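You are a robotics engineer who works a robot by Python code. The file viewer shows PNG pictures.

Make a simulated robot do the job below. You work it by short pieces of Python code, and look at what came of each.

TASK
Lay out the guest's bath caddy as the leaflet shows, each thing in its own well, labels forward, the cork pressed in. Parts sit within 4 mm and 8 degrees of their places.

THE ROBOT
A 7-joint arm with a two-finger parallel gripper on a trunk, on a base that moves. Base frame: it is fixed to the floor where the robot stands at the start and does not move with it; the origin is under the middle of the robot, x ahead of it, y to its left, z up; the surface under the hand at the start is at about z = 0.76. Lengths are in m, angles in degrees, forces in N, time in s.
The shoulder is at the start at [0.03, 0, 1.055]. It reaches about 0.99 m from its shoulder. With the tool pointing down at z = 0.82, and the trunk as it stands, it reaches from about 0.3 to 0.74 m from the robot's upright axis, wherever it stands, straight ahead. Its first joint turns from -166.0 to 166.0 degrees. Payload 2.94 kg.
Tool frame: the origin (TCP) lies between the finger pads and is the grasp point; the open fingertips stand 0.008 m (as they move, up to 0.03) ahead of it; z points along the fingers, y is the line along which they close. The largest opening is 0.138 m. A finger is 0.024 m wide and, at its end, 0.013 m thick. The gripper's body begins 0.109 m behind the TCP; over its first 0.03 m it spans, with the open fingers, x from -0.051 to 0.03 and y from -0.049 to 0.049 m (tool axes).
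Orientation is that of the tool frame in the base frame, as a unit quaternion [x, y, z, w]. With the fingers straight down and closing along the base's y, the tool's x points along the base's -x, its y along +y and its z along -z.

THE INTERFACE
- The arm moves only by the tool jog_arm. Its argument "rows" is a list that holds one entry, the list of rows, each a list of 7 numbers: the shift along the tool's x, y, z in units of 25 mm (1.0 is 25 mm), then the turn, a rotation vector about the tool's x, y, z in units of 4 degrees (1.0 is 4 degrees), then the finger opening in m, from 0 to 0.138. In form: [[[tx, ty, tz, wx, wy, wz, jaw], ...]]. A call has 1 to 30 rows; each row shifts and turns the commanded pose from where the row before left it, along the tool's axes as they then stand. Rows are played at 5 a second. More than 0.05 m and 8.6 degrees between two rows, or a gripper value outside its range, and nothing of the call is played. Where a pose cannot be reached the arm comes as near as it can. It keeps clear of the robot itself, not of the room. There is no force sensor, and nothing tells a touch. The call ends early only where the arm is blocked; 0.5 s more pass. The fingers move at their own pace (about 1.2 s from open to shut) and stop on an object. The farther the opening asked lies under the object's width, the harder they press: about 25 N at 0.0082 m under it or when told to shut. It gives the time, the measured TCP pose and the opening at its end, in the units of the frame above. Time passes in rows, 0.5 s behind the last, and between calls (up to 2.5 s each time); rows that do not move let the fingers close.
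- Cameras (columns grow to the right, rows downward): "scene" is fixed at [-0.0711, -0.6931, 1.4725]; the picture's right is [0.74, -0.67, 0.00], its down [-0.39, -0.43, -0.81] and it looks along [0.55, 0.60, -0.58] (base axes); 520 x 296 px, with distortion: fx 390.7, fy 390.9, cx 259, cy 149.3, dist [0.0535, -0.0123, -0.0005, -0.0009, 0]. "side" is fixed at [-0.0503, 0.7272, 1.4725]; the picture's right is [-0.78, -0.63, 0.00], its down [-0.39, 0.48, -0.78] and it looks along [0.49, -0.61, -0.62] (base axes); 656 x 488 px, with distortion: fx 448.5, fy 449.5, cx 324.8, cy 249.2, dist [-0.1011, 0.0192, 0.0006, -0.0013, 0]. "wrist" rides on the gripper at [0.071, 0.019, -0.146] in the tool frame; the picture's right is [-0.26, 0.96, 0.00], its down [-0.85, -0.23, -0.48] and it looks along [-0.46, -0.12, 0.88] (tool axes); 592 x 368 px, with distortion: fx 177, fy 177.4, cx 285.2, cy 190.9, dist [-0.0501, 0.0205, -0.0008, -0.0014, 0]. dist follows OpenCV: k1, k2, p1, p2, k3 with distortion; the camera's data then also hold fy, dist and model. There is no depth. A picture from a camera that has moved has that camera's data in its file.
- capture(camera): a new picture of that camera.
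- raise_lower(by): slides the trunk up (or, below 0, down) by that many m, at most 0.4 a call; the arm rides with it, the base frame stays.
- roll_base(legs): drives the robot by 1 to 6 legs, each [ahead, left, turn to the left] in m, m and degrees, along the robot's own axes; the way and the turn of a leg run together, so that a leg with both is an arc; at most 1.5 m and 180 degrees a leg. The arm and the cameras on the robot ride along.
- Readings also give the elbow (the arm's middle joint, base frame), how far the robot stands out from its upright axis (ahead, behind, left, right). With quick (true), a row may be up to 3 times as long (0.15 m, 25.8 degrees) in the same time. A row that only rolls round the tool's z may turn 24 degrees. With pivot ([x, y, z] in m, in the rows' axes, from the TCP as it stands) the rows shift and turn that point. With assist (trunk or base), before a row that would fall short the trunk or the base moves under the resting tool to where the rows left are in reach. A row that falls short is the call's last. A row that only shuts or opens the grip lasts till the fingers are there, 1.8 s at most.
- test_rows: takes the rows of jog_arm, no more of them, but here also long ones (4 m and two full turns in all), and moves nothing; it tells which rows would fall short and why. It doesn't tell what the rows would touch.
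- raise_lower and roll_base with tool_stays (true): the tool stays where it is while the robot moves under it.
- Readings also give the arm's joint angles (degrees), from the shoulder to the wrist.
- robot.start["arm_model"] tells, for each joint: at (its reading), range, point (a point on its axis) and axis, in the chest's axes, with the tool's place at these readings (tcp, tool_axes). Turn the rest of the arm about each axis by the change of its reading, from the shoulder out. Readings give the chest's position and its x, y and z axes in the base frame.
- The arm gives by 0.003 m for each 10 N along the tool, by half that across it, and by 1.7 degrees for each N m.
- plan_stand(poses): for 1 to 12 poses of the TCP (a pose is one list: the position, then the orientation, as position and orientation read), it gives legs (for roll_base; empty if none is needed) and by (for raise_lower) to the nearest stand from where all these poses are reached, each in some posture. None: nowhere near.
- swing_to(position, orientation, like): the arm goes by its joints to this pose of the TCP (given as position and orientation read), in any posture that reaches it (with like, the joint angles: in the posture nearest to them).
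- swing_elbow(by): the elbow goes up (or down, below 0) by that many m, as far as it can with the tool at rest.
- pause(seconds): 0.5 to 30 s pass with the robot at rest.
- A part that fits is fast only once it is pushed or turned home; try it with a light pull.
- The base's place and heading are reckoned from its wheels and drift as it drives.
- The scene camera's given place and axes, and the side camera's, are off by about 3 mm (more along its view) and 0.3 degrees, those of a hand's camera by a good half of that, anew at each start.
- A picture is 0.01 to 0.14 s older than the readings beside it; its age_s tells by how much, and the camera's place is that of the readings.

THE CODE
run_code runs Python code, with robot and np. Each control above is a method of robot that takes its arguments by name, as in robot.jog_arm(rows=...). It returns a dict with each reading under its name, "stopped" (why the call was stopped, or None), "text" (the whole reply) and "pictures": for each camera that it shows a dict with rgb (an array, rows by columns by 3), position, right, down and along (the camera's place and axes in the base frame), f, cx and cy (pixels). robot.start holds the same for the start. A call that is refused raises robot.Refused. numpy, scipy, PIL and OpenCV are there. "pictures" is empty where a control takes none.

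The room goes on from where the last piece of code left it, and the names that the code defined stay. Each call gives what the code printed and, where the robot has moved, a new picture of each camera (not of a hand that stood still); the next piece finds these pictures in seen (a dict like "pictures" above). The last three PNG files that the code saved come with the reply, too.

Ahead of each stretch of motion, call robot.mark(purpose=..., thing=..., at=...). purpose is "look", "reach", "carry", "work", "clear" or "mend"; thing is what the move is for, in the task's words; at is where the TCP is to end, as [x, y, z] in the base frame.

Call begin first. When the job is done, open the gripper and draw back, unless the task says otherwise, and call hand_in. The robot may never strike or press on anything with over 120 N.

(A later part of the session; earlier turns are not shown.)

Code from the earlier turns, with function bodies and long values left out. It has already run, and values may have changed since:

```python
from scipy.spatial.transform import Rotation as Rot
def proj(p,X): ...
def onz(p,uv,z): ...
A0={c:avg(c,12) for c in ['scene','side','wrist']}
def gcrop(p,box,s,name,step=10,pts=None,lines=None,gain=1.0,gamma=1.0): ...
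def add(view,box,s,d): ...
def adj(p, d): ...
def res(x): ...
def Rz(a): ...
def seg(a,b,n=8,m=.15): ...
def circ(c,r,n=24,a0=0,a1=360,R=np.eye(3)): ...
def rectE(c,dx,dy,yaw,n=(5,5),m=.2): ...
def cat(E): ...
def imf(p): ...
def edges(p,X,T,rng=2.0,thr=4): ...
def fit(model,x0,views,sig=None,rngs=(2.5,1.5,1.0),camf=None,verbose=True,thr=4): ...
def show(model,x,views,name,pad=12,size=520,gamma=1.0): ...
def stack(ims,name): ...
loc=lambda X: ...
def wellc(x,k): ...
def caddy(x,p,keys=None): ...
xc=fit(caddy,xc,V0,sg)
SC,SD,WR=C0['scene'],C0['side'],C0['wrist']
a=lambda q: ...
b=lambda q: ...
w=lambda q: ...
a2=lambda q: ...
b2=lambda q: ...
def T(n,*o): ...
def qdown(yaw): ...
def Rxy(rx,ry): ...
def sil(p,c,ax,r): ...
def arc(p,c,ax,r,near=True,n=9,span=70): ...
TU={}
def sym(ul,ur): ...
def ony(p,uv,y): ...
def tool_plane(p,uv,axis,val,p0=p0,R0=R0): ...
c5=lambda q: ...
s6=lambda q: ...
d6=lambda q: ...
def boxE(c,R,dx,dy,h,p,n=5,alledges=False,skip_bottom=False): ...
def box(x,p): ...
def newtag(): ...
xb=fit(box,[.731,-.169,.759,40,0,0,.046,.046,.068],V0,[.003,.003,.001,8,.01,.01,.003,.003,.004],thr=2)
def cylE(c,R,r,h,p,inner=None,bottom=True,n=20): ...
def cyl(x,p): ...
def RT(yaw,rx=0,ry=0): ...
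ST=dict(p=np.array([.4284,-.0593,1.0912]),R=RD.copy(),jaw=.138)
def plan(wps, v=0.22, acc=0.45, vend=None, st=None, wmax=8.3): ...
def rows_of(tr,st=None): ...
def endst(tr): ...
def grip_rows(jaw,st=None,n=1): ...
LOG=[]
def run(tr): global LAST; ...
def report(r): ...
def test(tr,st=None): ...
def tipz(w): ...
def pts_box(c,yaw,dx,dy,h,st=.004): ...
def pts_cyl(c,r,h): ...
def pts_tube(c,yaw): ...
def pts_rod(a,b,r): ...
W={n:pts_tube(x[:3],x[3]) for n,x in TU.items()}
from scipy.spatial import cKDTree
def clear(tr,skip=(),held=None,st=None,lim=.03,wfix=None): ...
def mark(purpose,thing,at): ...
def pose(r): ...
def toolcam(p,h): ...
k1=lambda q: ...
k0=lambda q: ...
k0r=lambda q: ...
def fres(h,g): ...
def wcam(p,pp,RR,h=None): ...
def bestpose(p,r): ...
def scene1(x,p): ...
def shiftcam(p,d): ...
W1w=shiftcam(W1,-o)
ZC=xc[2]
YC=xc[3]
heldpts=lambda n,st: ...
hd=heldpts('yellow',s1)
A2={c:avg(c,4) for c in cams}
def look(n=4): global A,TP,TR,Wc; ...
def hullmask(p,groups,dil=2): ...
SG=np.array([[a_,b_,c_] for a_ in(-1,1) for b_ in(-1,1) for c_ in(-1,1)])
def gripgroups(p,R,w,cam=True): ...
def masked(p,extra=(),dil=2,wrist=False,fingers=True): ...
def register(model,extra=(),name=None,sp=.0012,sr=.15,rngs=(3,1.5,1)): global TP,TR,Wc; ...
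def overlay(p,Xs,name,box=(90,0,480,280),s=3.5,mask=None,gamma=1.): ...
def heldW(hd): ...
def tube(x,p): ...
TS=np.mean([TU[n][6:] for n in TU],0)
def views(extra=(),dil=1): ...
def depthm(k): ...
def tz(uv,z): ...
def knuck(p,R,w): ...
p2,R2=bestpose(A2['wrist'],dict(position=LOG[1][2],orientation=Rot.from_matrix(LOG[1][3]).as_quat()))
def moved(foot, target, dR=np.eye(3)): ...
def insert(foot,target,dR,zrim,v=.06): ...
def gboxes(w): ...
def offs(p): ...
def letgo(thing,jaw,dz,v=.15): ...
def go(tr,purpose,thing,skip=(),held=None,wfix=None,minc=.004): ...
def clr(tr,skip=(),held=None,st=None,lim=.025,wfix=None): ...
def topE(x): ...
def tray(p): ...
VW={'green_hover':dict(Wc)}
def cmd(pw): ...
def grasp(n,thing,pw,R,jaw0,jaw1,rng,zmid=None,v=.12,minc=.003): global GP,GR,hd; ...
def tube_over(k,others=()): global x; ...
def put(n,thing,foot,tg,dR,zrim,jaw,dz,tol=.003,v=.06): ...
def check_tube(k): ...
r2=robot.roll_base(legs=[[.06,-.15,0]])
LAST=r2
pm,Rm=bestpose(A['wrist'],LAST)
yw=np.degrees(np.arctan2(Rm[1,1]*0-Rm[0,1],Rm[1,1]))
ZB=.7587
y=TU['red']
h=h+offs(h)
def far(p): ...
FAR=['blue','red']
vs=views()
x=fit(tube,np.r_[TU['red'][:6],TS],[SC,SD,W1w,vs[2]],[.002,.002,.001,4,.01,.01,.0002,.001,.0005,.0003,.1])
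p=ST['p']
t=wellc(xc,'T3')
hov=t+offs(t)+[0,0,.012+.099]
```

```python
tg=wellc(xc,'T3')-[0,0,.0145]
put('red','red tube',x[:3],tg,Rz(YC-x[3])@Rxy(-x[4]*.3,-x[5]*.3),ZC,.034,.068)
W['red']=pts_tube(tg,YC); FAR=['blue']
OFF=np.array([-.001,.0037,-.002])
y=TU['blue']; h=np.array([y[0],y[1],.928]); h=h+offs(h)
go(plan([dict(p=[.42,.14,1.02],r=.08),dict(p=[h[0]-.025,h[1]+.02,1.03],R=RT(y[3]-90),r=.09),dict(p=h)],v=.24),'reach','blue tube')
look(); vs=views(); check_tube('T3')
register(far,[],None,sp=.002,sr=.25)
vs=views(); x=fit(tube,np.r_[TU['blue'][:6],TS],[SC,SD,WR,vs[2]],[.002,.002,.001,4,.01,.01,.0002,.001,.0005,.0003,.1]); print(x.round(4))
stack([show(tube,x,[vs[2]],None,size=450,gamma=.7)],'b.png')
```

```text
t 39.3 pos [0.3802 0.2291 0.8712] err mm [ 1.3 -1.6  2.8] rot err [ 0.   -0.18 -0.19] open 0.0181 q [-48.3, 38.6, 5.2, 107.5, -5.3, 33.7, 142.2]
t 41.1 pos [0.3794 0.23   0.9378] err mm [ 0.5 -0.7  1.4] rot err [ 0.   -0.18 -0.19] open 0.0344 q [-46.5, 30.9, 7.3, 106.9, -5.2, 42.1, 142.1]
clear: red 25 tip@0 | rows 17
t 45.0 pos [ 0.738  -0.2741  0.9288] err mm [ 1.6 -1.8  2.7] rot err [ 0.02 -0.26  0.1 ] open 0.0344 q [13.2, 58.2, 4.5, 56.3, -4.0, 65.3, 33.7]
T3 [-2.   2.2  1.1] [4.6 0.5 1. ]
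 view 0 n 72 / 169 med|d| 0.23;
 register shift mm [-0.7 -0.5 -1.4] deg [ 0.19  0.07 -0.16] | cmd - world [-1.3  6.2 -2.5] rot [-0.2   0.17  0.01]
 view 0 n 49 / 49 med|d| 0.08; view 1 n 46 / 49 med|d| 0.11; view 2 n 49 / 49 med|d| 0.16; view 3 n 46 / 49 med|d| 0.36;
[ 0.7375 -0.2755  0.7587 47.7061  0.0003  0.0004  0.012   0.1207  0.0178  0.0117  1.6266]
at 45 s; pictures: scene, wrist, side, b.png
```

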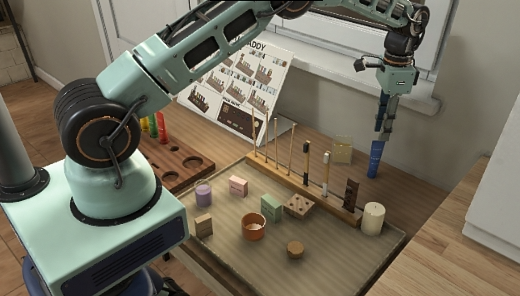

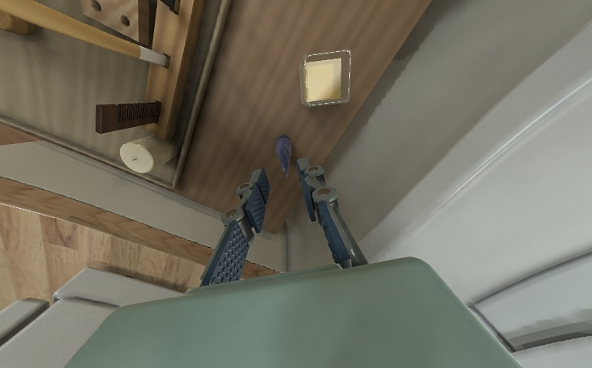

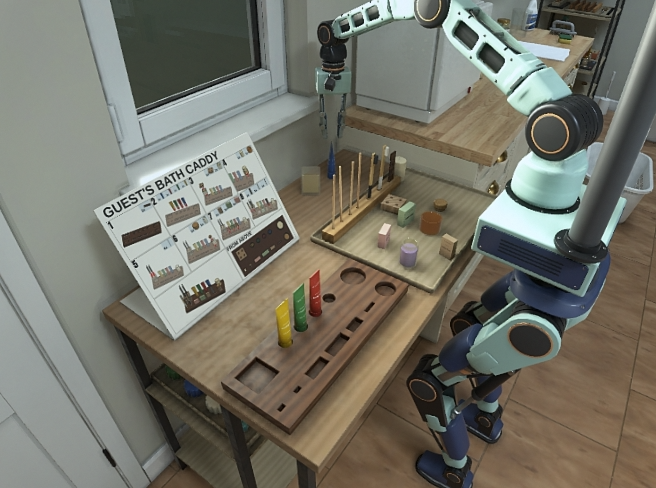

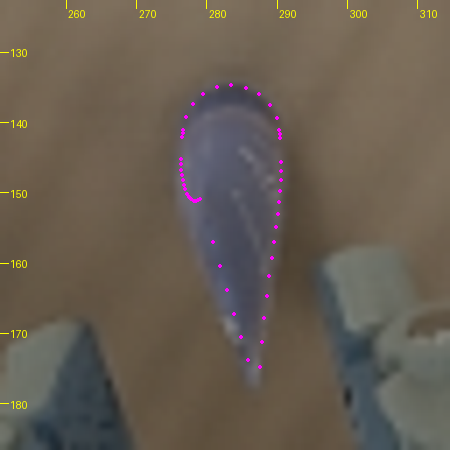

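```python
VW['blue_hover']=dict(Wc); TU['blue']=x; W['blue']=pts_tube(x[:3],x[3])
OFF=np.array([-.001,.0050,-.0025])
grasp('blue','blue tube',[x[0],x[1],ZB+.099],RT(x[3]-90),.03,.008,(.014,.024),zmid=.908)
p=ST['p']; t=wellc(xc,'T4'); hov=t+offs(t)+[0,0,.012+.099]
go(plan([dict(p=p+[-.008,0,.07],r=.04,R=ST['R']),dict(p=[.665,-.20,1.085],r=.10),dict(p=[.46,.06,1.085],r=.10),dict(p=[hov[0]+.002,hov[1]-.012,.97],R=RT(YC-90),r=.06),dict(p=hov)],v=.24),'carry','blue tube',skip=['blue'],held=hd,wfix=.019)
tube_over('T4',['yellow','green','red'])
def caddy_check(extra):
    vs=views(extra,2)[1:2]
    d=fit(lambda z,p:caddy(np.r_[xc[:2]+z[:2],xc[2],xc[3]+z[2],xc[4:]],p),[0,0,0],vs,[.003,.003,1],verbose=False); print('caddy moved mm',(d[:2]*1e3).round(2),'deg',d[2].round(2))
caddy_check([W[n] for n in ('yellow','green','red')]+[heldW(hd)])
```

```text
clear:  | rows 5
t 47.1 pos [ 0.7357 -0.2697  0.8574] err mm [-0.5 -0.4  2.2] rot err [ 0.07 -0.15 -0.16] open 0.0184 q [12.7, 64.1, 4.0, 56.9, -4.1, 58.9, 33.7]
clear: red/held 16 @19, red 21 mid@19, caddy/held 12 @19 | rows 20
t 51.5 pos [0.3818 0.1835 0.8938] err mm [ 0.5 -0.2 -0.1] rot err [-0.23 -0.25  0.07] open 0.0184 q [-41.1, 32.6, 9.3, 114.4, -9.5, 33.8, 142.9]
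 view 0 n 89 / 274 med|d| 0.18;
 register shift mm [-1.7  2.2 -2.1] deg [ 0.08 -0.03  0.1 ] | cmd - world [ 0.  3. -0.] rot [ 0.18  0.2  -0.23]
 view 0 n 17 / 49 med|d| 0.32; view 1 n 25 / 49 med|d| 0.19; view 2 n 34 / 49 med|d| 0.18;
foot - well mm [-2.1 -0.8 11.1] yaw, tilts [ 7.1 -1.9  0.4] foot in tool [-0.0008 -0.0015  0.098 ]
caddy moved mm [0.01 0.15] deg 0.02
at 52 s; pictures: scene, wrist, side, a.png
```

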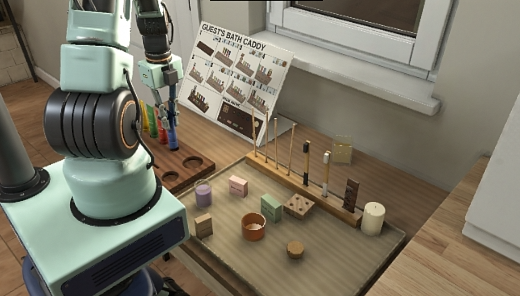

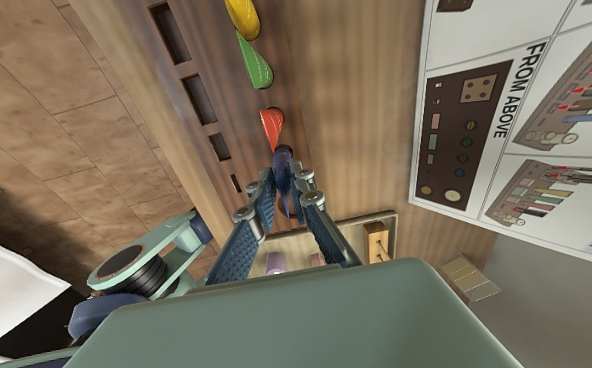

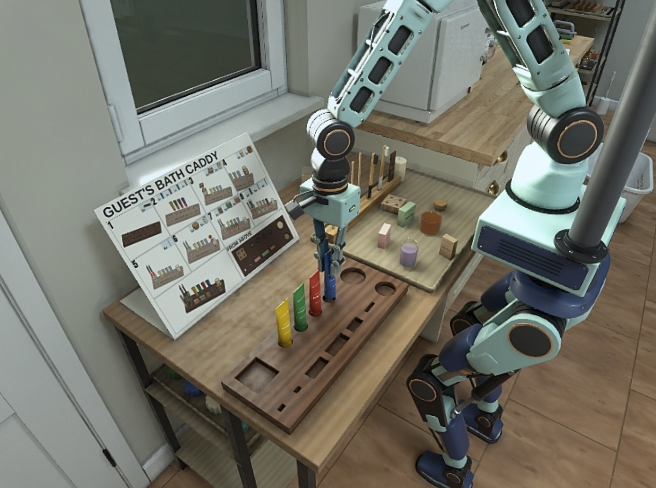

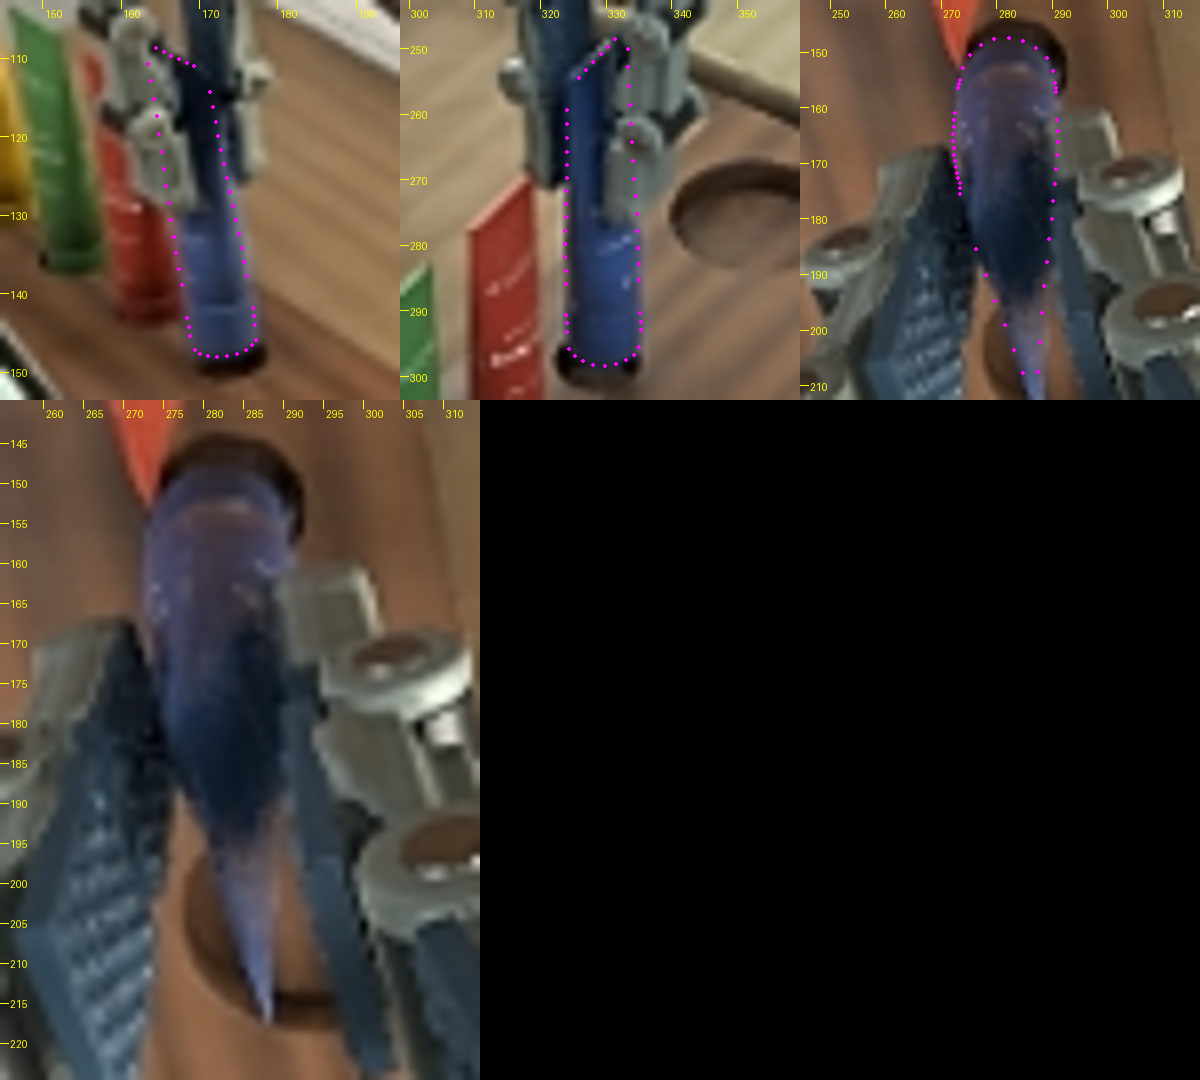

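```python
tg=wellc(xc,'T4')-[0,0,.013]
put('blue','blue tube',x[:3],tg,Rz(-2.2)@Rxy(-x[4]*.3,-x[5]*.3),ZC,.034,.068)
W['blue']=pts_tube(tg,YC); FAR=[]
Vb=VW['blue_hover']
def rimE(x,p): return rectE(np.array(x[:3])+[0,0,x[8]],x[6],x[7],x[3],n=(7,7),m=.15)
newtag(); xb2=fit(box,np.r_[xb[:6],.054,.054,.07],[SC,SD,WR,Vb],[.002,.002,.0005,3,.01,.01,.001,.001,.002],thr=2,rngs=(2,1.2,.8)); print(xb2.round(4))
show(box,xb2,[Vb],'a.png',size=800,pad=6)
```

```text
t 52.8 pos [0.383  0.1821 0.8706] err mm [-0.2 -1.4  0.8] rot err [-0.15 -0.27 -0.  ] open 0.0184 q [-41.8, 35.3, 8.0, 114.7, -9.2, 30.1, 144.6]
t 54.4 pos [0.3829 0.1826 0.9384] err mm [-0.3 -0.9  0.6] rot err [-0.07 -0.35 -0.  ] open 0.0338 q [-40.7, 26.8, 9.3, 114.0, -6.6, 39.2, 142.4]
 view 0 n 35 / 45 med|d| 0.24; view 1 n 43 / 45 med|d| 0.14; view 2 n 43 / 45 med|d| 0.27; view 3 n 25 / 35 med|d| 0.29;
[ 0.7324 -0.1702  0.7593 39.4948  0.0003 -0.0004  0.0539  0.0536  0.071 ]
at 54 s; pictures: scene, wrist, side, a.png
```

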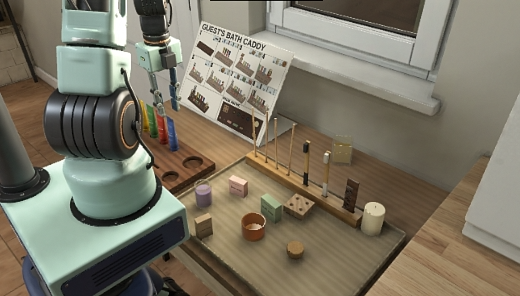

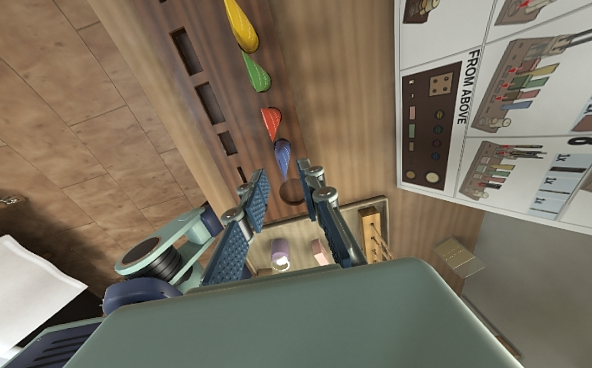

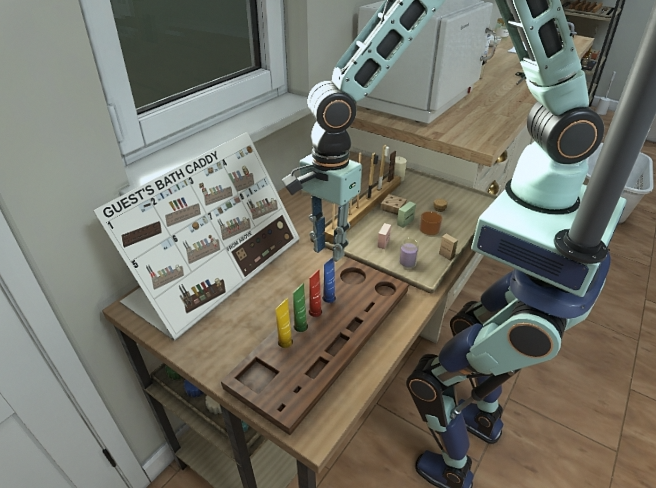

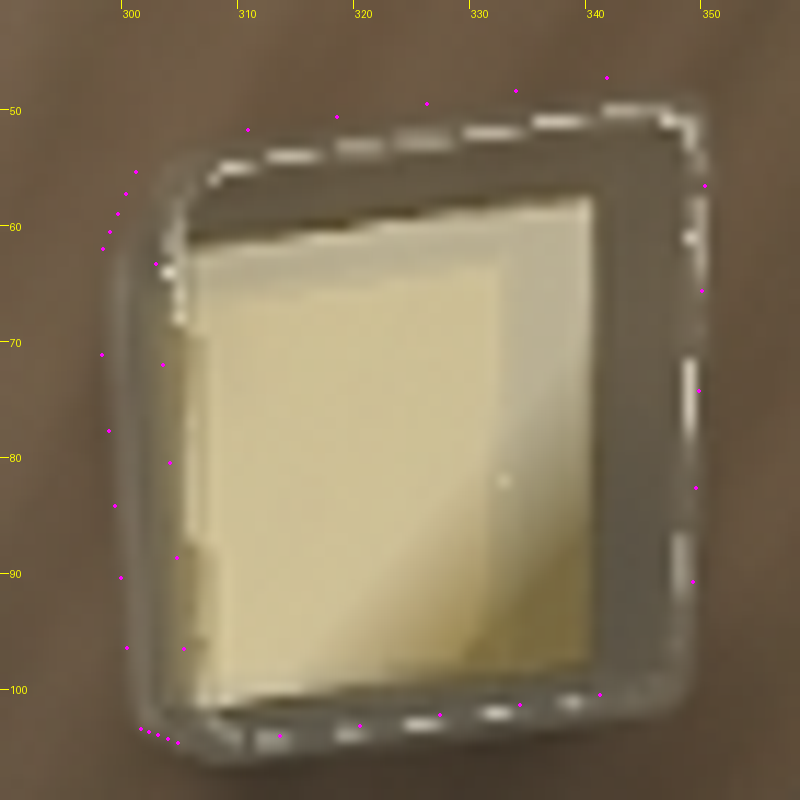

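```python
OFF=np.array([-.001,.0045,-.0025])
xb=xb2; W['bottle']=pts_box(xb[:3],xb[3],.054,.054,.07)
h=np.array([xb[0],xb[1],.875]); h=h+offs(h)
tr=plan([dict(p=[.43,.12,1.02],r=.08),dict(p=[h[0]-.03,h[1]+.02,1.04],R=RT(xb[3]-90),jaw=.074,r=.09),dict(p=h)],v=.24)
s2=endst(tr); clr(plan([dict(p=h-[0,0,.046])],st=s2),st=s2)
go(tr,'reach','diffuser bottle')
look(); vs=views(); check_tube('T4')
register(far,[],None,sp=.0012,sr=.15)
vs=views(); newtag(); x=fit(box,xb,[vs[2]],[.002,.002,.0003,3,.01,.01,.0005,.0005,.0005],thr=2,rngs=(3,1.5,.8)); print(x.round(4))
show(box,x,[vs[2]],'a.png',size=700,pad=6)
```

```text
clear: bottle 10 tip@1, sill 25 body@0 | rows 3
clear: blue 25 tip@0, bottle 21 tip@15 | rows 16
t 58.1 pos [ 0.7317 -0.1679  0.8761] err mm [ 0.3 -1.5  3.4] rot err [-0.26 -0.01  0.09] open 0.0736 q [5.3, 59.6, 7.0, 63.0, -7.3, 57.8, 52.7]
T4 [-2.   1.6  1.3] [1.  0.5 1.1]
 view 0 n 35 / 120 med|d| 0.22;
 register shift mm [ 0.2  1.6 -1. ] deg [ 0.17 -0.02 -0.  ] | cmd - world [-1.9  3.9 -4.5] rot [ 0.07 -0.   -0.12]
 view 0 n 11 / 35 med|d| 0.38;
[ 0.732  -0.1712  0.7593 38.6613  0.0003 -0.0004  0.0539  0.0536  0.071 ]
at 58 s; pictures: scene, wrist, side, a.png
```

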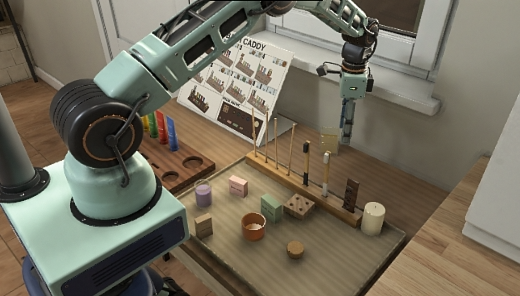

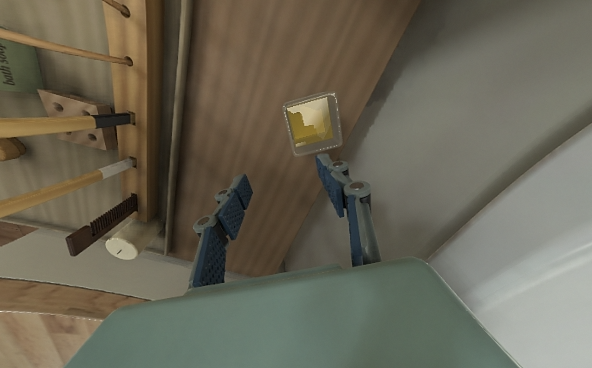

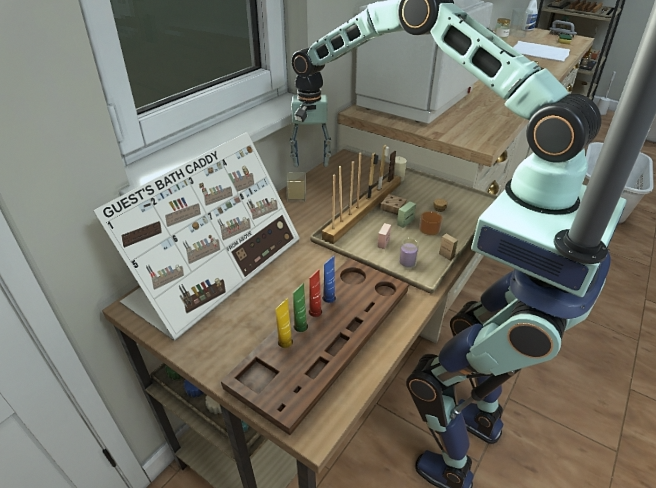

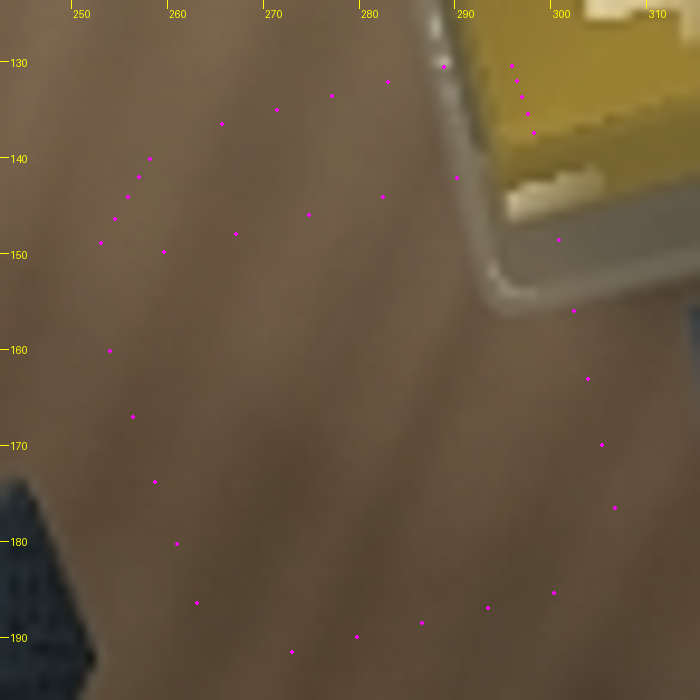

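```python
c=T('bottle top',(A['side'],(295.6,176)),(A['scene'],(329.5,133)),(Wc,(312,124.5)))
for q in [(282,105.5),(335.5,92),(342,146),(294.5,156)]: print(onz(Wc,q,.83).round(4))
e=onz(Wc,[(282,105.5),(335.5,92),(342,146),(294.5,156)],.83); c=e.mean(0)
vs=views(); newtag(); x=fit(box,np.r_[c[:2],.759,39,0,0,.054,.054,.071],vs,[.003,.003,.0003,4,.01,.01,.0005,.0005,.0007],thr=2,rngs=(3,1.5,.8)); print(x.round(4),'moved',(x[:2]-xb[:2]).round(4))
show(box,x,vs,'a.png',size=480,pad=6)
d1=np.abs(A['side']['rgb'].astype(int)-A0['side']['rgb']).max(2); d2=np.abs(A['scene']['rgb'].astype(int)-A0['scene']['rgb']).max(2)
stack([gcrop(np.repeat(np.clip(d1*5,0,255).astype(np.uint8)[...,None],3,2),(80,120,520,440),2,None,step=0),gcrop(np.repeat(np.clip(d2*5,0,255).astype(np.uint8)[...,None],3,2),(150,60,450,296),2.5,None,step=0)],'b.png')
```

```text
bottle top [ 0.7419 -0.1153  0.826 ] [[0.2, 1.0], [0.3, -1.0], [-0.8, 1.1]]
[ 0.7059 -0.1104  0.83  ]
[ 0.7477 -0.0778  0.83  ]
[ 0.782  -0.1194  0.83  ]
[ 0.7396 -0.1514  0.83  ]
 view 0 n 30 / 45 med|d| 0.39; view 1 n 39 / 45 med|d| 0.24; view 2 n 18 / 20 med|d| 0.19;
[ 0.7434 -0.1151  0.759  39.4443 -0.0001  0.      0.0543  0.054   0.0706] moved [0.011  0.0551]
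at 58 s; pictures: a.png, b.png
```

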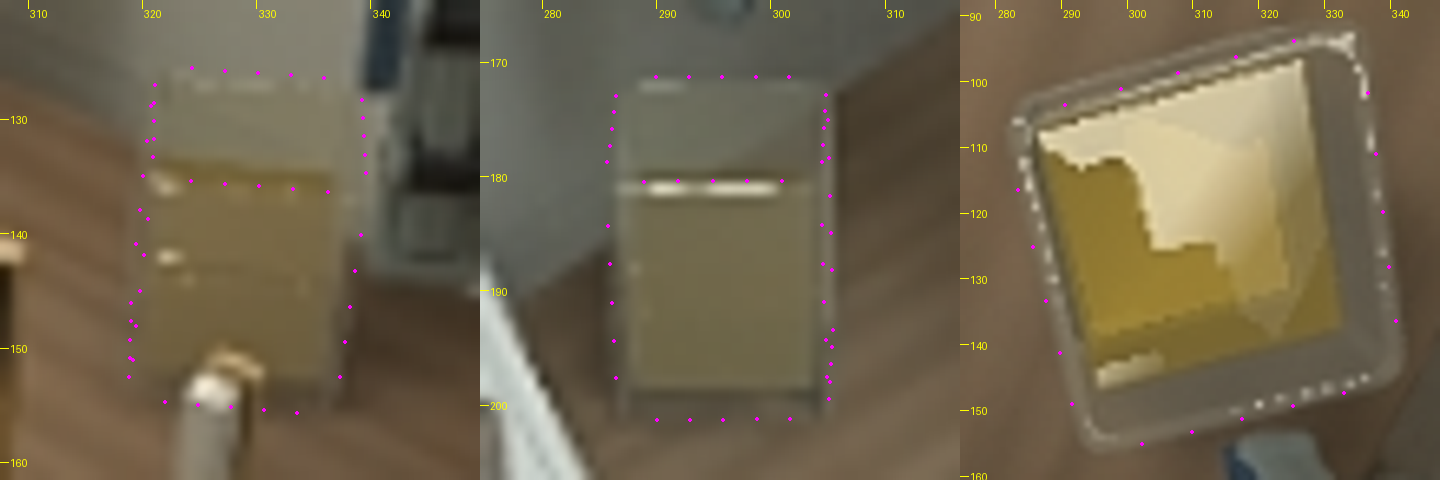

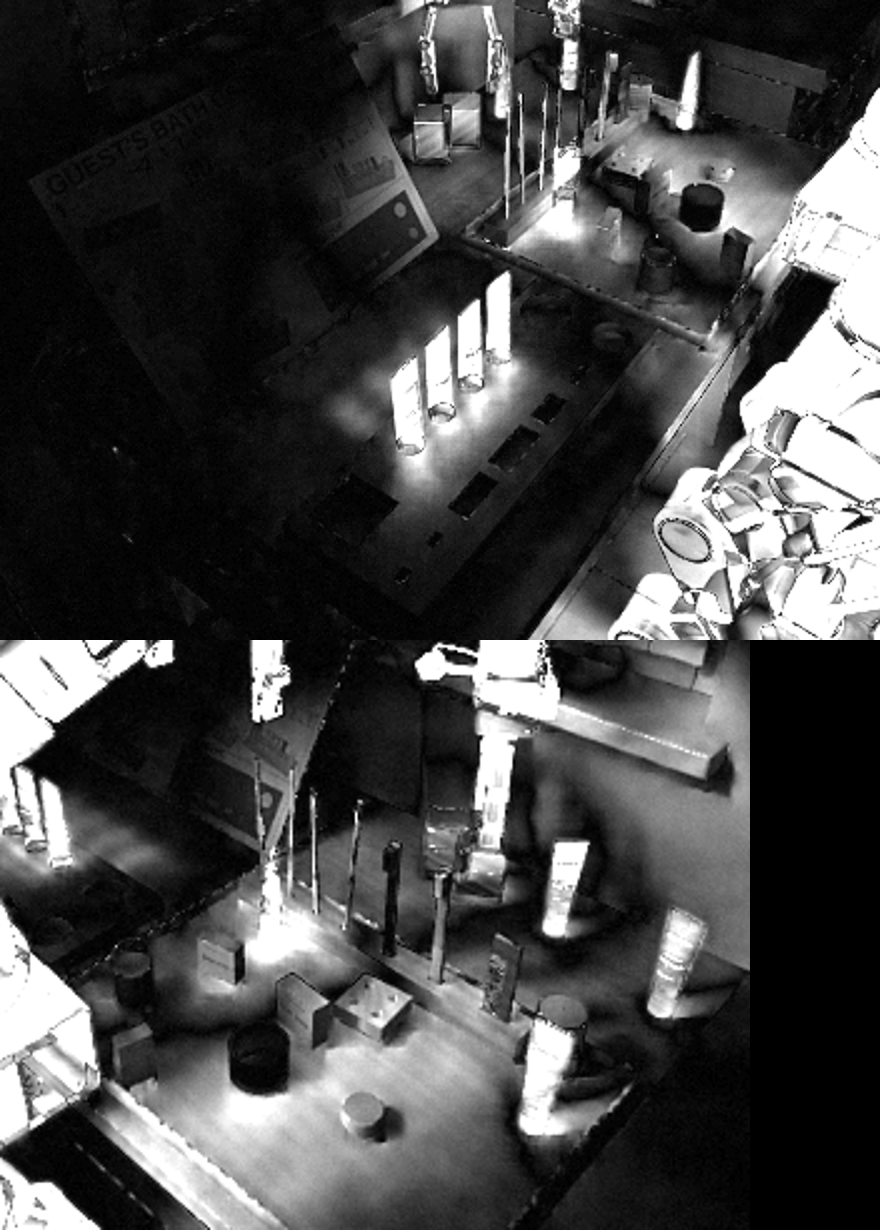

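```python
xb=x; W['bottle']=pts_box(xb[:3],xb[3],.054,.054,.07)
ys=np.linspace(-.35,.0,40); edge=lambda z,dx=0:np.c_[.8304+dx-(ys+.3513)*np.tan(np.radians(4)),ys,z+0*ys]
gcrop(Wc,(400,100,592,368),3.5,'a.png',pts=np.r_[proj(Wc,edge(.9764)),proj(Wc,edge(.951))],step=20)
def boxlines(p,TPx,TRx,names):
    out=[]
    for n,c,h in gboxes(.07):
        if n in names:
            Q=TPx+(np.array(c)+SG*np.array(h))@TRx.T; uv=proj(p,Q)
            out+=[[tuple(uv[i]),tuple(uv[j])] for i in range(8) for j in range(i) if np.abs(SG[i]-SG[j]).sum()==2]
    return out
stack([gcrop(A['scene'],(305,40,395,125),8,None,lines=boxlines(A['scene'],TP,TR,('body','plug'))),gcrop(A2['scene'],(335,135,430,215),7.5,None,lines=boxlines(SC,p2-np.array([.0002,.0034,-.0022]),R2,('body','plug')))],'b.png')
```

```text
at 58 s; pictures: a.png, b.png
```

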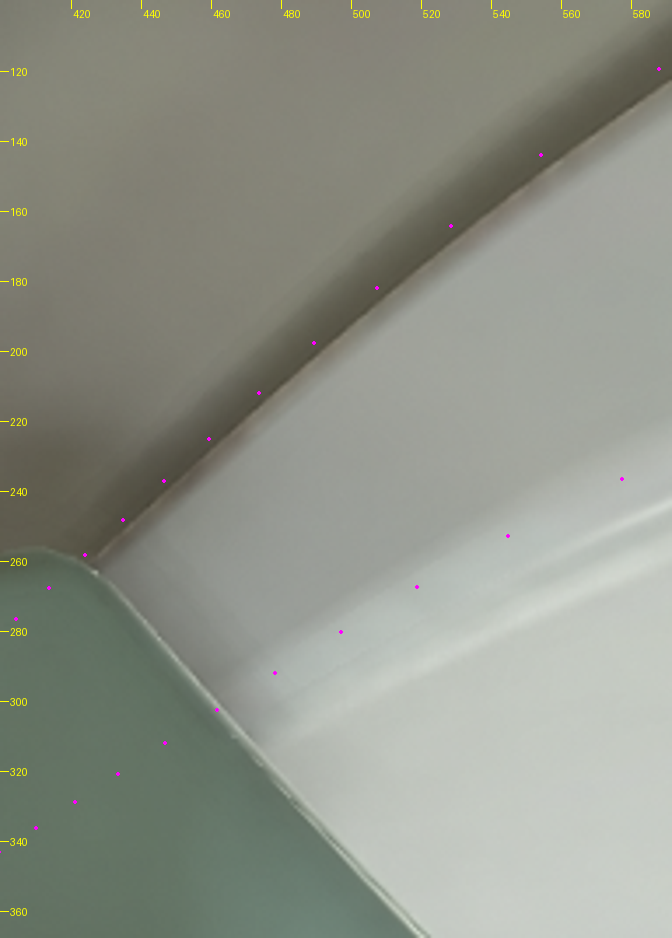

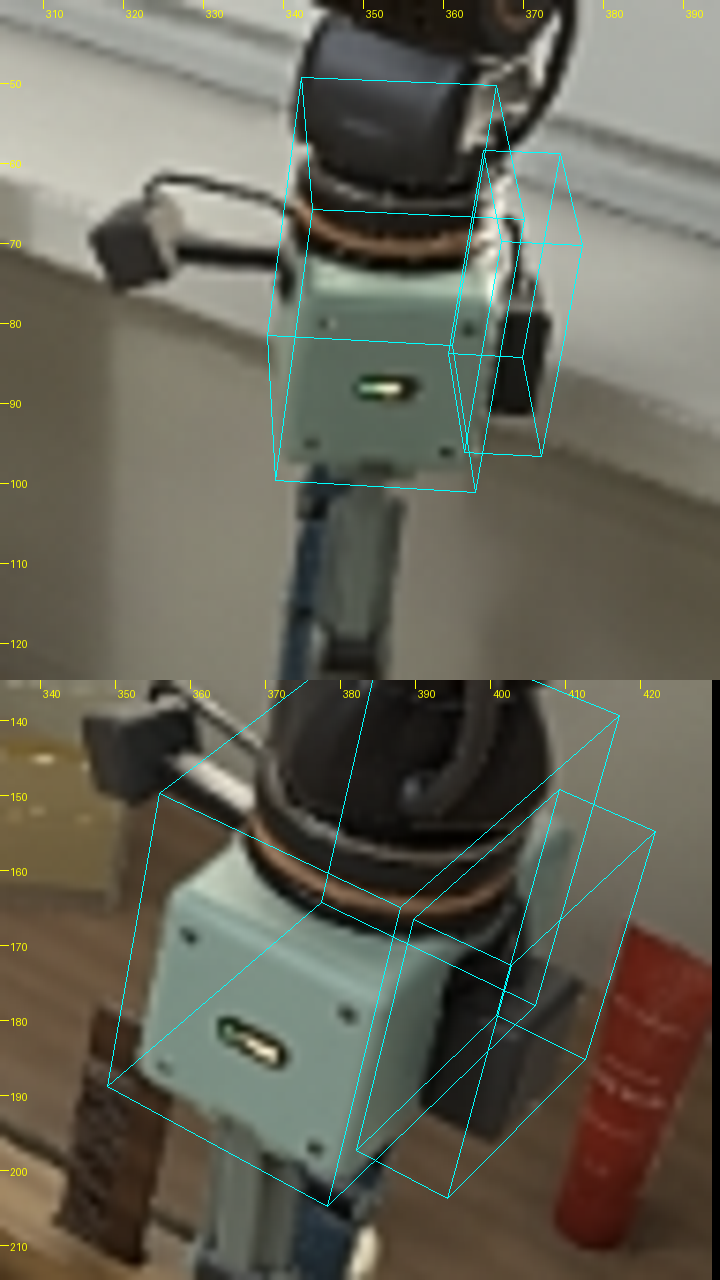

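```python
OFF=np.array([-.0015,.0045,-.0035])
pw=np.array([xb[0],xb[1],.832]); gp=cmd(pw); Rg=RT(xb[3]-90)
tr=plan([dict(p=[gp[0],gp[1],ST['p'][2]],R=Rg,r=.014),dict(p=gp,jaw=.07)],v=.12)
b_=clr(tr); assert b_>.004
mark('mend','diffuser bottle',gp); r=run(tr+grip_rows(.046,endst(tr)))
hd=cKDTree((W['bottle']-pw)@Rg); assert .049<r['opening']<.056
p=ST['p']
go(plan([dict(p=p+[-.006,0,.03],r=.02),dict(p=[.69,-.10,1.055],r=.07),dict(p=[.60,-.07,1.06])],v=.2,acc=.35),'carry','diffuser bottle',skip=['bottle'],held=hd,wfix=.054)
```

```text
clear: bottle 8 tip@5, sill 10 body@4 | rows 6
t 60.2 pos [ 0.7446 -0.1143  0.834 ] err mm [ 3.2 -3.1  6.5] rot err [-0.15 -0.31 -0.37] open 0.05 q [0.7, 66.1, 7.9, 57.6, -8.9, 56.5, 58.4]
clear: sill 11 body@0 | rows 11
t 62.8 pos [ 0.5992 -0.0699  1.0609] err mm [-0.8  0.1  0.9] rot err [-0.2  -0.41 -0.27] open 0.0457 q [-0.4, 25.9, 11.4, 91.7, -5.9, 62.6, 64.2]
at 63 s; pictures: scene, wrist, side
```

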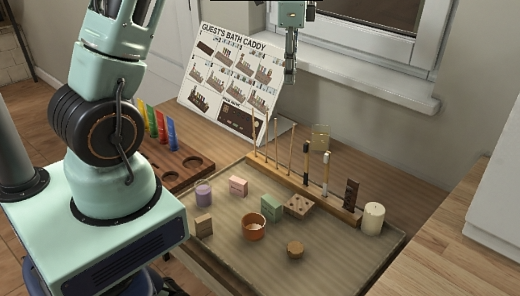

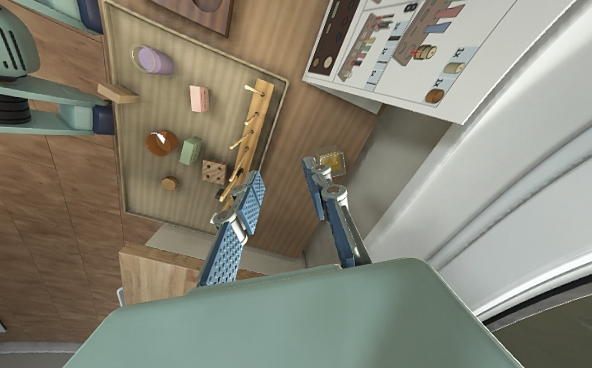

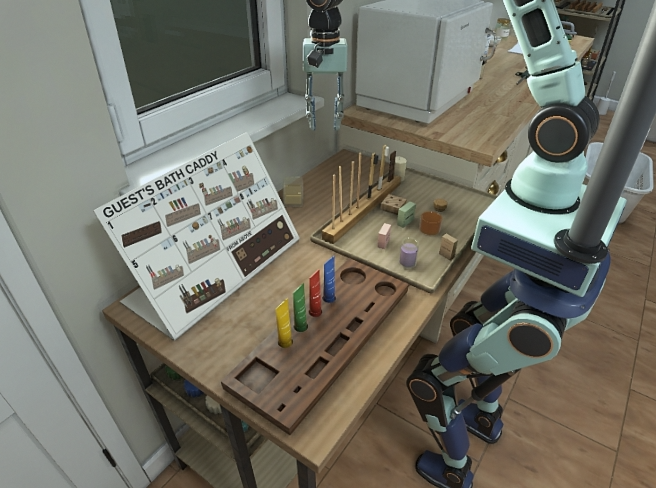

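```python
look(6)
register(lambda p:tray(p)+caddy(xc,p),[W[n] for n in ('blue','red','green','yellow')],None)
stack([gcrop(A['scene'],(298,112,348,162),12,None,step=5,gamma=.8),gcrop(A['side'],(270,165,320,215),12,None,step=5,gamma=.8)],'a.png'); gcrop(A['wrist'],(305,138,355,188),14,'b.png',step=5,gamma=.8)
for l in LOG[-4:]: print(l[0].round(4),l[2],l[4])
```

```text
view 0 n 108 / 394 med|d| 0.18;
 register shift mm [-0.5  1.4 -0.1] deg [ 0.11  0.01 -0.02] | cmd - world [-0.4  2.7 -4.2] rot [0.13 0.41 0.2 ]
[0.3832 0.1835 0.9378] [0.3829 0.1826 0.9384] [-40.7, 26.8, 9.3, 114.0, -6.6, 39.2, 142.4]
[ 0.7314 -0.1664  0.8727] [ 0.7317 -0.1679  0.8761] [5.3, 59.6, 7.0, 63.0, -7.3, 57.8, 52.7]
[ 0.7414 -0.1112  0.8275] [ 0.7446 -0.1143  0.834 ] [0.7, 66.1, 7.9, 57.6, -8.9, 56.5, 58.4]
[ 0.6  -0.07  1.06] [ 0.5992 -0.0699  1.0609] [-0.4, 25.9, 11.4, 91.7, -5.9, 62.6, 64.2]
at 63 s; pictures: a.png, b.png
```

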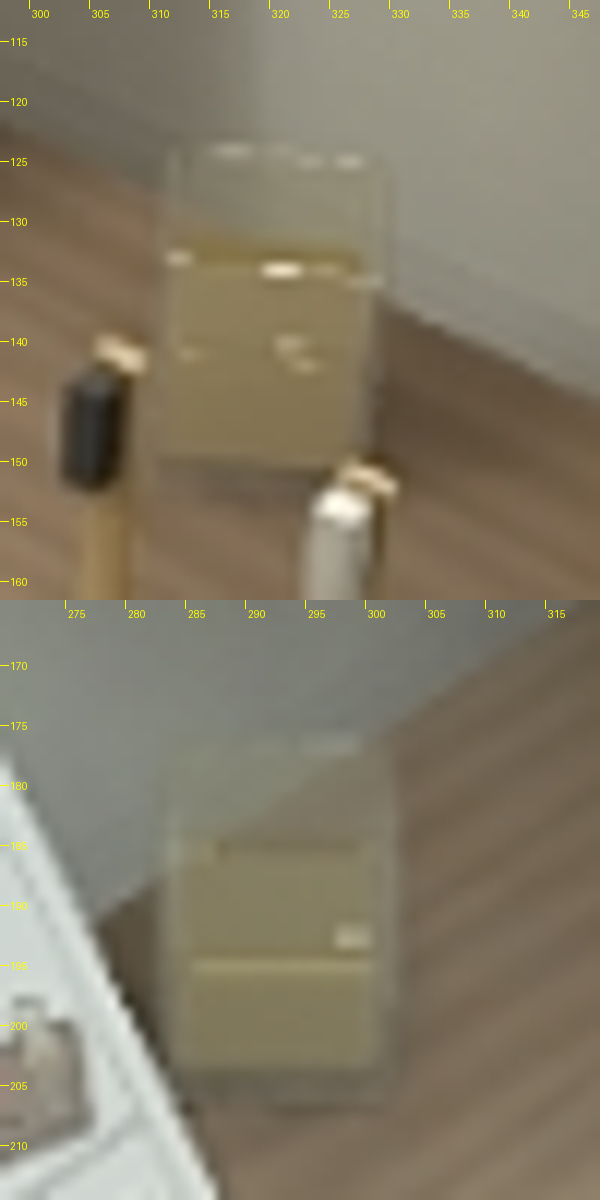

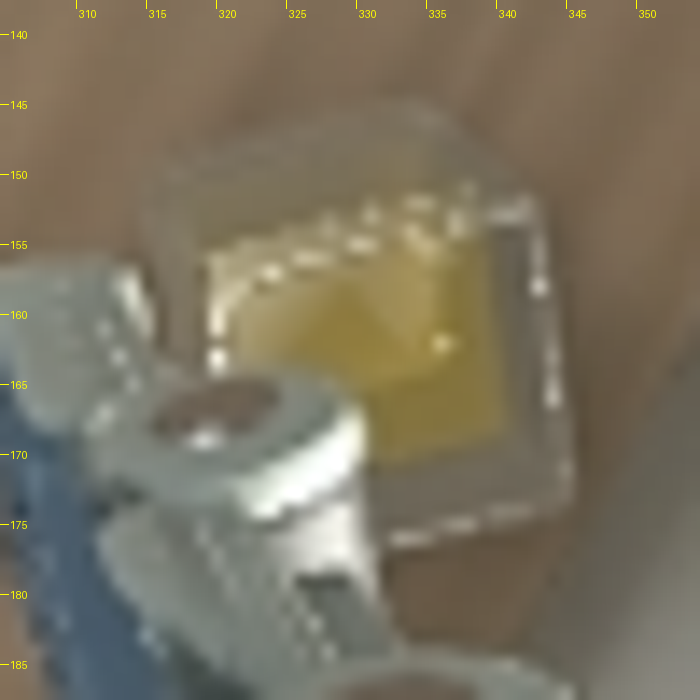

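```python
c=T('top',(A['side'],(292.5,181.3)),(A['scene'],(320.6,129.3)),(Wc,(332,165.3)))
vs=views(); newtag(); x=fit(box,np.r_[c[:2],.759,37,0,0,.054,.054,.071],vs,[.003,.003,.0003,4,.01,.01,.0005,.0005,.0007],thr=2,rngs=(2,1.5,.8)); print(x.round(4),'moved',(x[:2]-xb[:2]).round(4),'in tool',(Rg.T@np.r_[x[:2]-xb[:2],0]).round(4))
show(box,x,vs,'a.png',size=420,pad=6)
print(r['text']); print(LAST['text'])
```

```text
top [ 0.7309 -0.0885  0.8276] [[-0.1, -0.0], [-0.1, 0.0], [-0.1, 0.2]]
 view 0 n 28 / 35 med|d| 0.36; view 1 n 37 / 45 med|d| 0.30; view 2 n 23 / 45 med|d| 0.26;
[ 0.7327 -0.0893  0.759  36.9882 -0.      0.      0.054   0.0539  0.0711] moved [-0.0107  0.0259] in tool [0.0268 0.0082 0.    ]
clock: 60.2
position: [0.7446, -0.1143, 0.834]
orientation: [0.43, 0.903, 0.0, 0.003]
opening: 0.05
joint angles: [0.7, 66.1, 7.9, 57.6, -8.9, 56.5, 58.4]
elbow: [0.4351, -0.1479, 1.2687]
joints allow a turn about the tool's z of: [130.0, -250.0]
trunk travel left (down, up): [-0.373, 0.081]
robot x, y, heading: [0.0607, -0.1504, 0.3]
stands out: [0.738, 0.283, 0.283, 0.283]
chest position: [0.0604, -0.1493, 1.1541]
chest axes: [[1.0, 0.0026, 0.0007], [-0.0026, 1.0, 0.0001], [-0.0007, -0.0001, 1.0]]
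clock: 62.8
position: [0.5992, -0.0699, 1.0609]
orientation: [0.429, 0.903, 0.0, 0.004]
opening: 0.0457
joint angles: [-0.4, 25.9, 11.4, 91.7, -5.9, 62.6, 64.2]
elbow: [0.2768, -0.1421, 1.4629]
joints allow a turn about the tool's z of: [120.0, -270.0]
trunk travel left (down, up): [-0.373, 0.081]
robot x, y, heading: [0.0607, -0.1504, 0.3]
stands out: [0.594, 0.283, 0.283, 0.283]
chest position: [0.0616, -0.1496, 1.1525]
chest axes: [[1.0, 0.0027, -0.0001], [-0.0027, 1.0, 0.0], [0.0001, 0.0, 1.0]]
at 63 s; pictures: a.png
```

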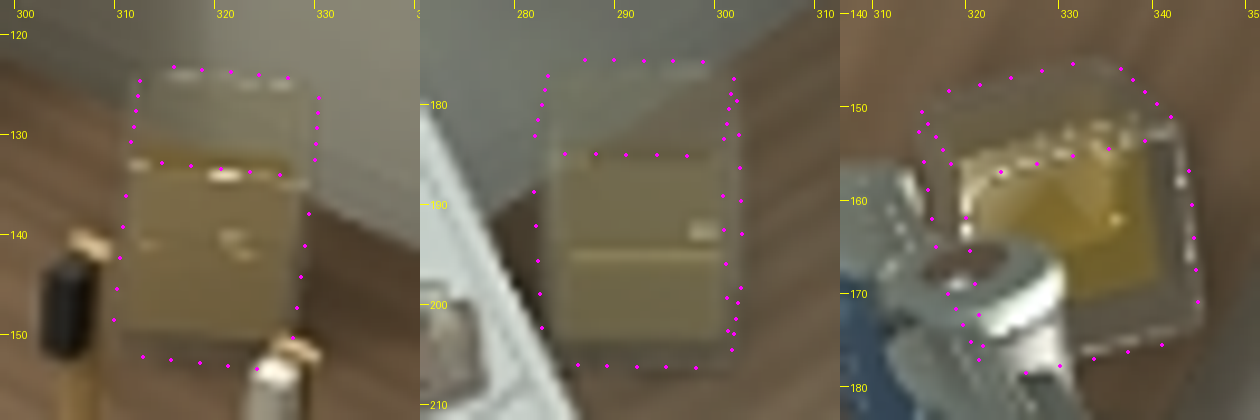

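```python
xb=x.copy(); xb[:2]=[.732,-.089]; W['bottle']=pts_box(xb[:3],xb[3],.054,.054,.07)
h=np.array([xb[0],xb[1],.875]); h=h+offs(h)
tr=plan([dict(p=[h[0]-.02,h[1],1.0],R=RT(xb[3]-90),jaw=.076,r=.07),dict(p=h)],v=.22)
go(tr,'mend','diffuser bottle')
look(); register(far,[],None,sp=.0012,sr=.15)
vs=views(); newtag(); x=fit(box,xb,vs,[.003,.003,.0003,4,.01,.01,.001,.001,.001],thr=2,rngs=(3,1.5,.8)); print(x.round(4),'TP',TP.round(4))
stack([show(box,x,[vs[2]],None,size=700,pad=14)],'a.png')
```

```text
clear: sill 20 body@7, bottle 22 tip@7 | rows 8
t 64.7 pos [ 0.7307 -0.0873  0.8722] err mm [ 0.2 -1.9  0.4] rot err [-0.05 -0.1  -0.12] open 0.076 q [-1.9, 60.1, 7.1, 62.6, -7.4, 57.6, 62.6]
 view 0 n 40 / 120 med|d| 0.29;
 register shift mm [ 0.1  2.3 -1. ] deg [ 0.27 -0.01  0.  ] | cmd - world [-1.8  3.2 -3. ] rot [-0.18  0.09  0.07]
 view 0 n 21 / 35 med|d| 0.44; view 1 n 35 / 45 med|d| 0.37; view 2 n 30 / 35 med|d| 0.20;
[ 0.7322 -0.09    0.7589 38.7388 -0.0001 -0.0002  0.0538  0.0526  0.07  ] TP [ 0.7323 -0.0885  0.8748]
at 65 s; pictures: scene, wrist, side, a.png
```

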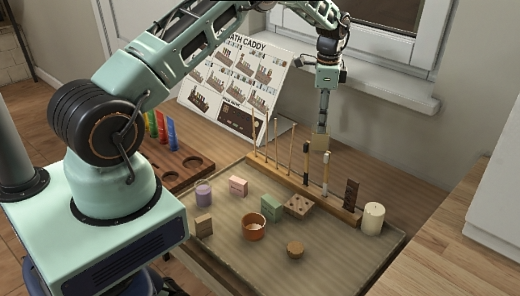

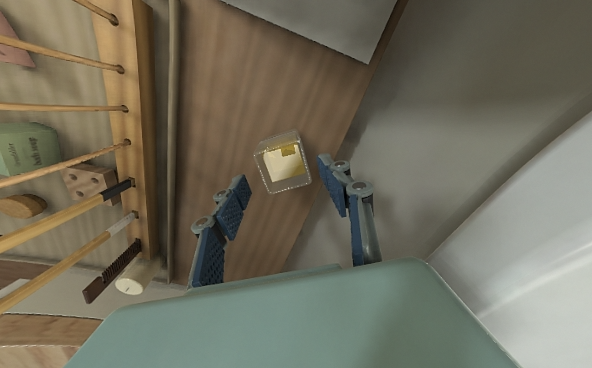

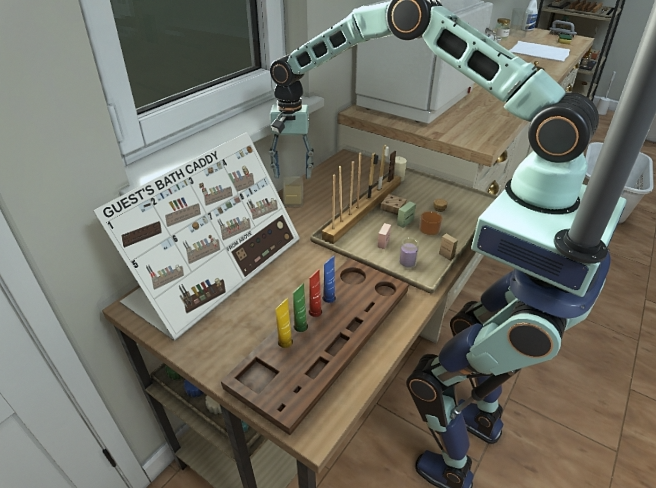

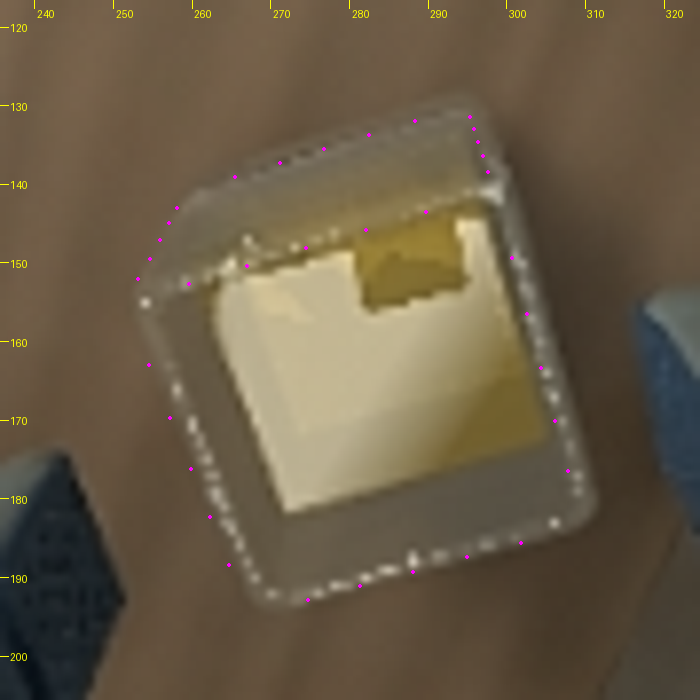

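```python
e=onz(Wc,[(252.5,153.5),(298.5,138),(312,183),(268.5,194.5)],.8295); c=e.mean(0)
ang=[np.degrees(np.arctan2(*(e[(i+1)%4]-e[i])[[1,0]]))%90 for i in range(4)]; print(c.round(4),np.round(ang,1),[np.linalg.norm(e[(i+1)%4]-e[i]).round(4) for i in range(4)])
xb[:2]=c[:2]; xb[3]=np.mean(ang); W['bottle']=pts_box(xb[:3],xb[3],.054,.054,.07)
pw=np.array([xb[0],xb[1],.823]); gp=cmd(pw); Rg=RT(xb[3]-90)
tr=plan([dict(p=[gp[0],gp[1],ST['p'][2]-.015],R=Rg,r=.008),dict(p=gp,jaw=.068)],v=.1)
assert clr(tr)>.004
mark('mend','diffuser bottle',gp); r=run(tr+grip_rows(.040,endst(tr)))
hd=cKDTree((W['bottle']-pw)@Rg); look(3)
stack([gcrop(A['wrist'],(215,110,345,240),5,None),gcrop(A['side'],(265,150,330,215),8,None)],'a.png')
```

```text
[ 0.7329 -0.0879  0.8295] [40.4 40.8 38.4 38.5] [np.float64(0.0527), np.float64(0.0557), np.float64(0.0549), np.float64(0.0538)]
clear: bottle 7 mid@3, sill 19 body@1 | rows 4
t 66.5 pos [ 0.7323 -0.0857  0.8226] err mm [ 1.3 -1.   2.6] rot err [0.   0.   0.18] open 0.0559 q [-2.1, 65.5, 7.0, 60.8, -8.0, 54.1, 60.2]
at 67 s; pictures: scene, wrist, side, a.png
```

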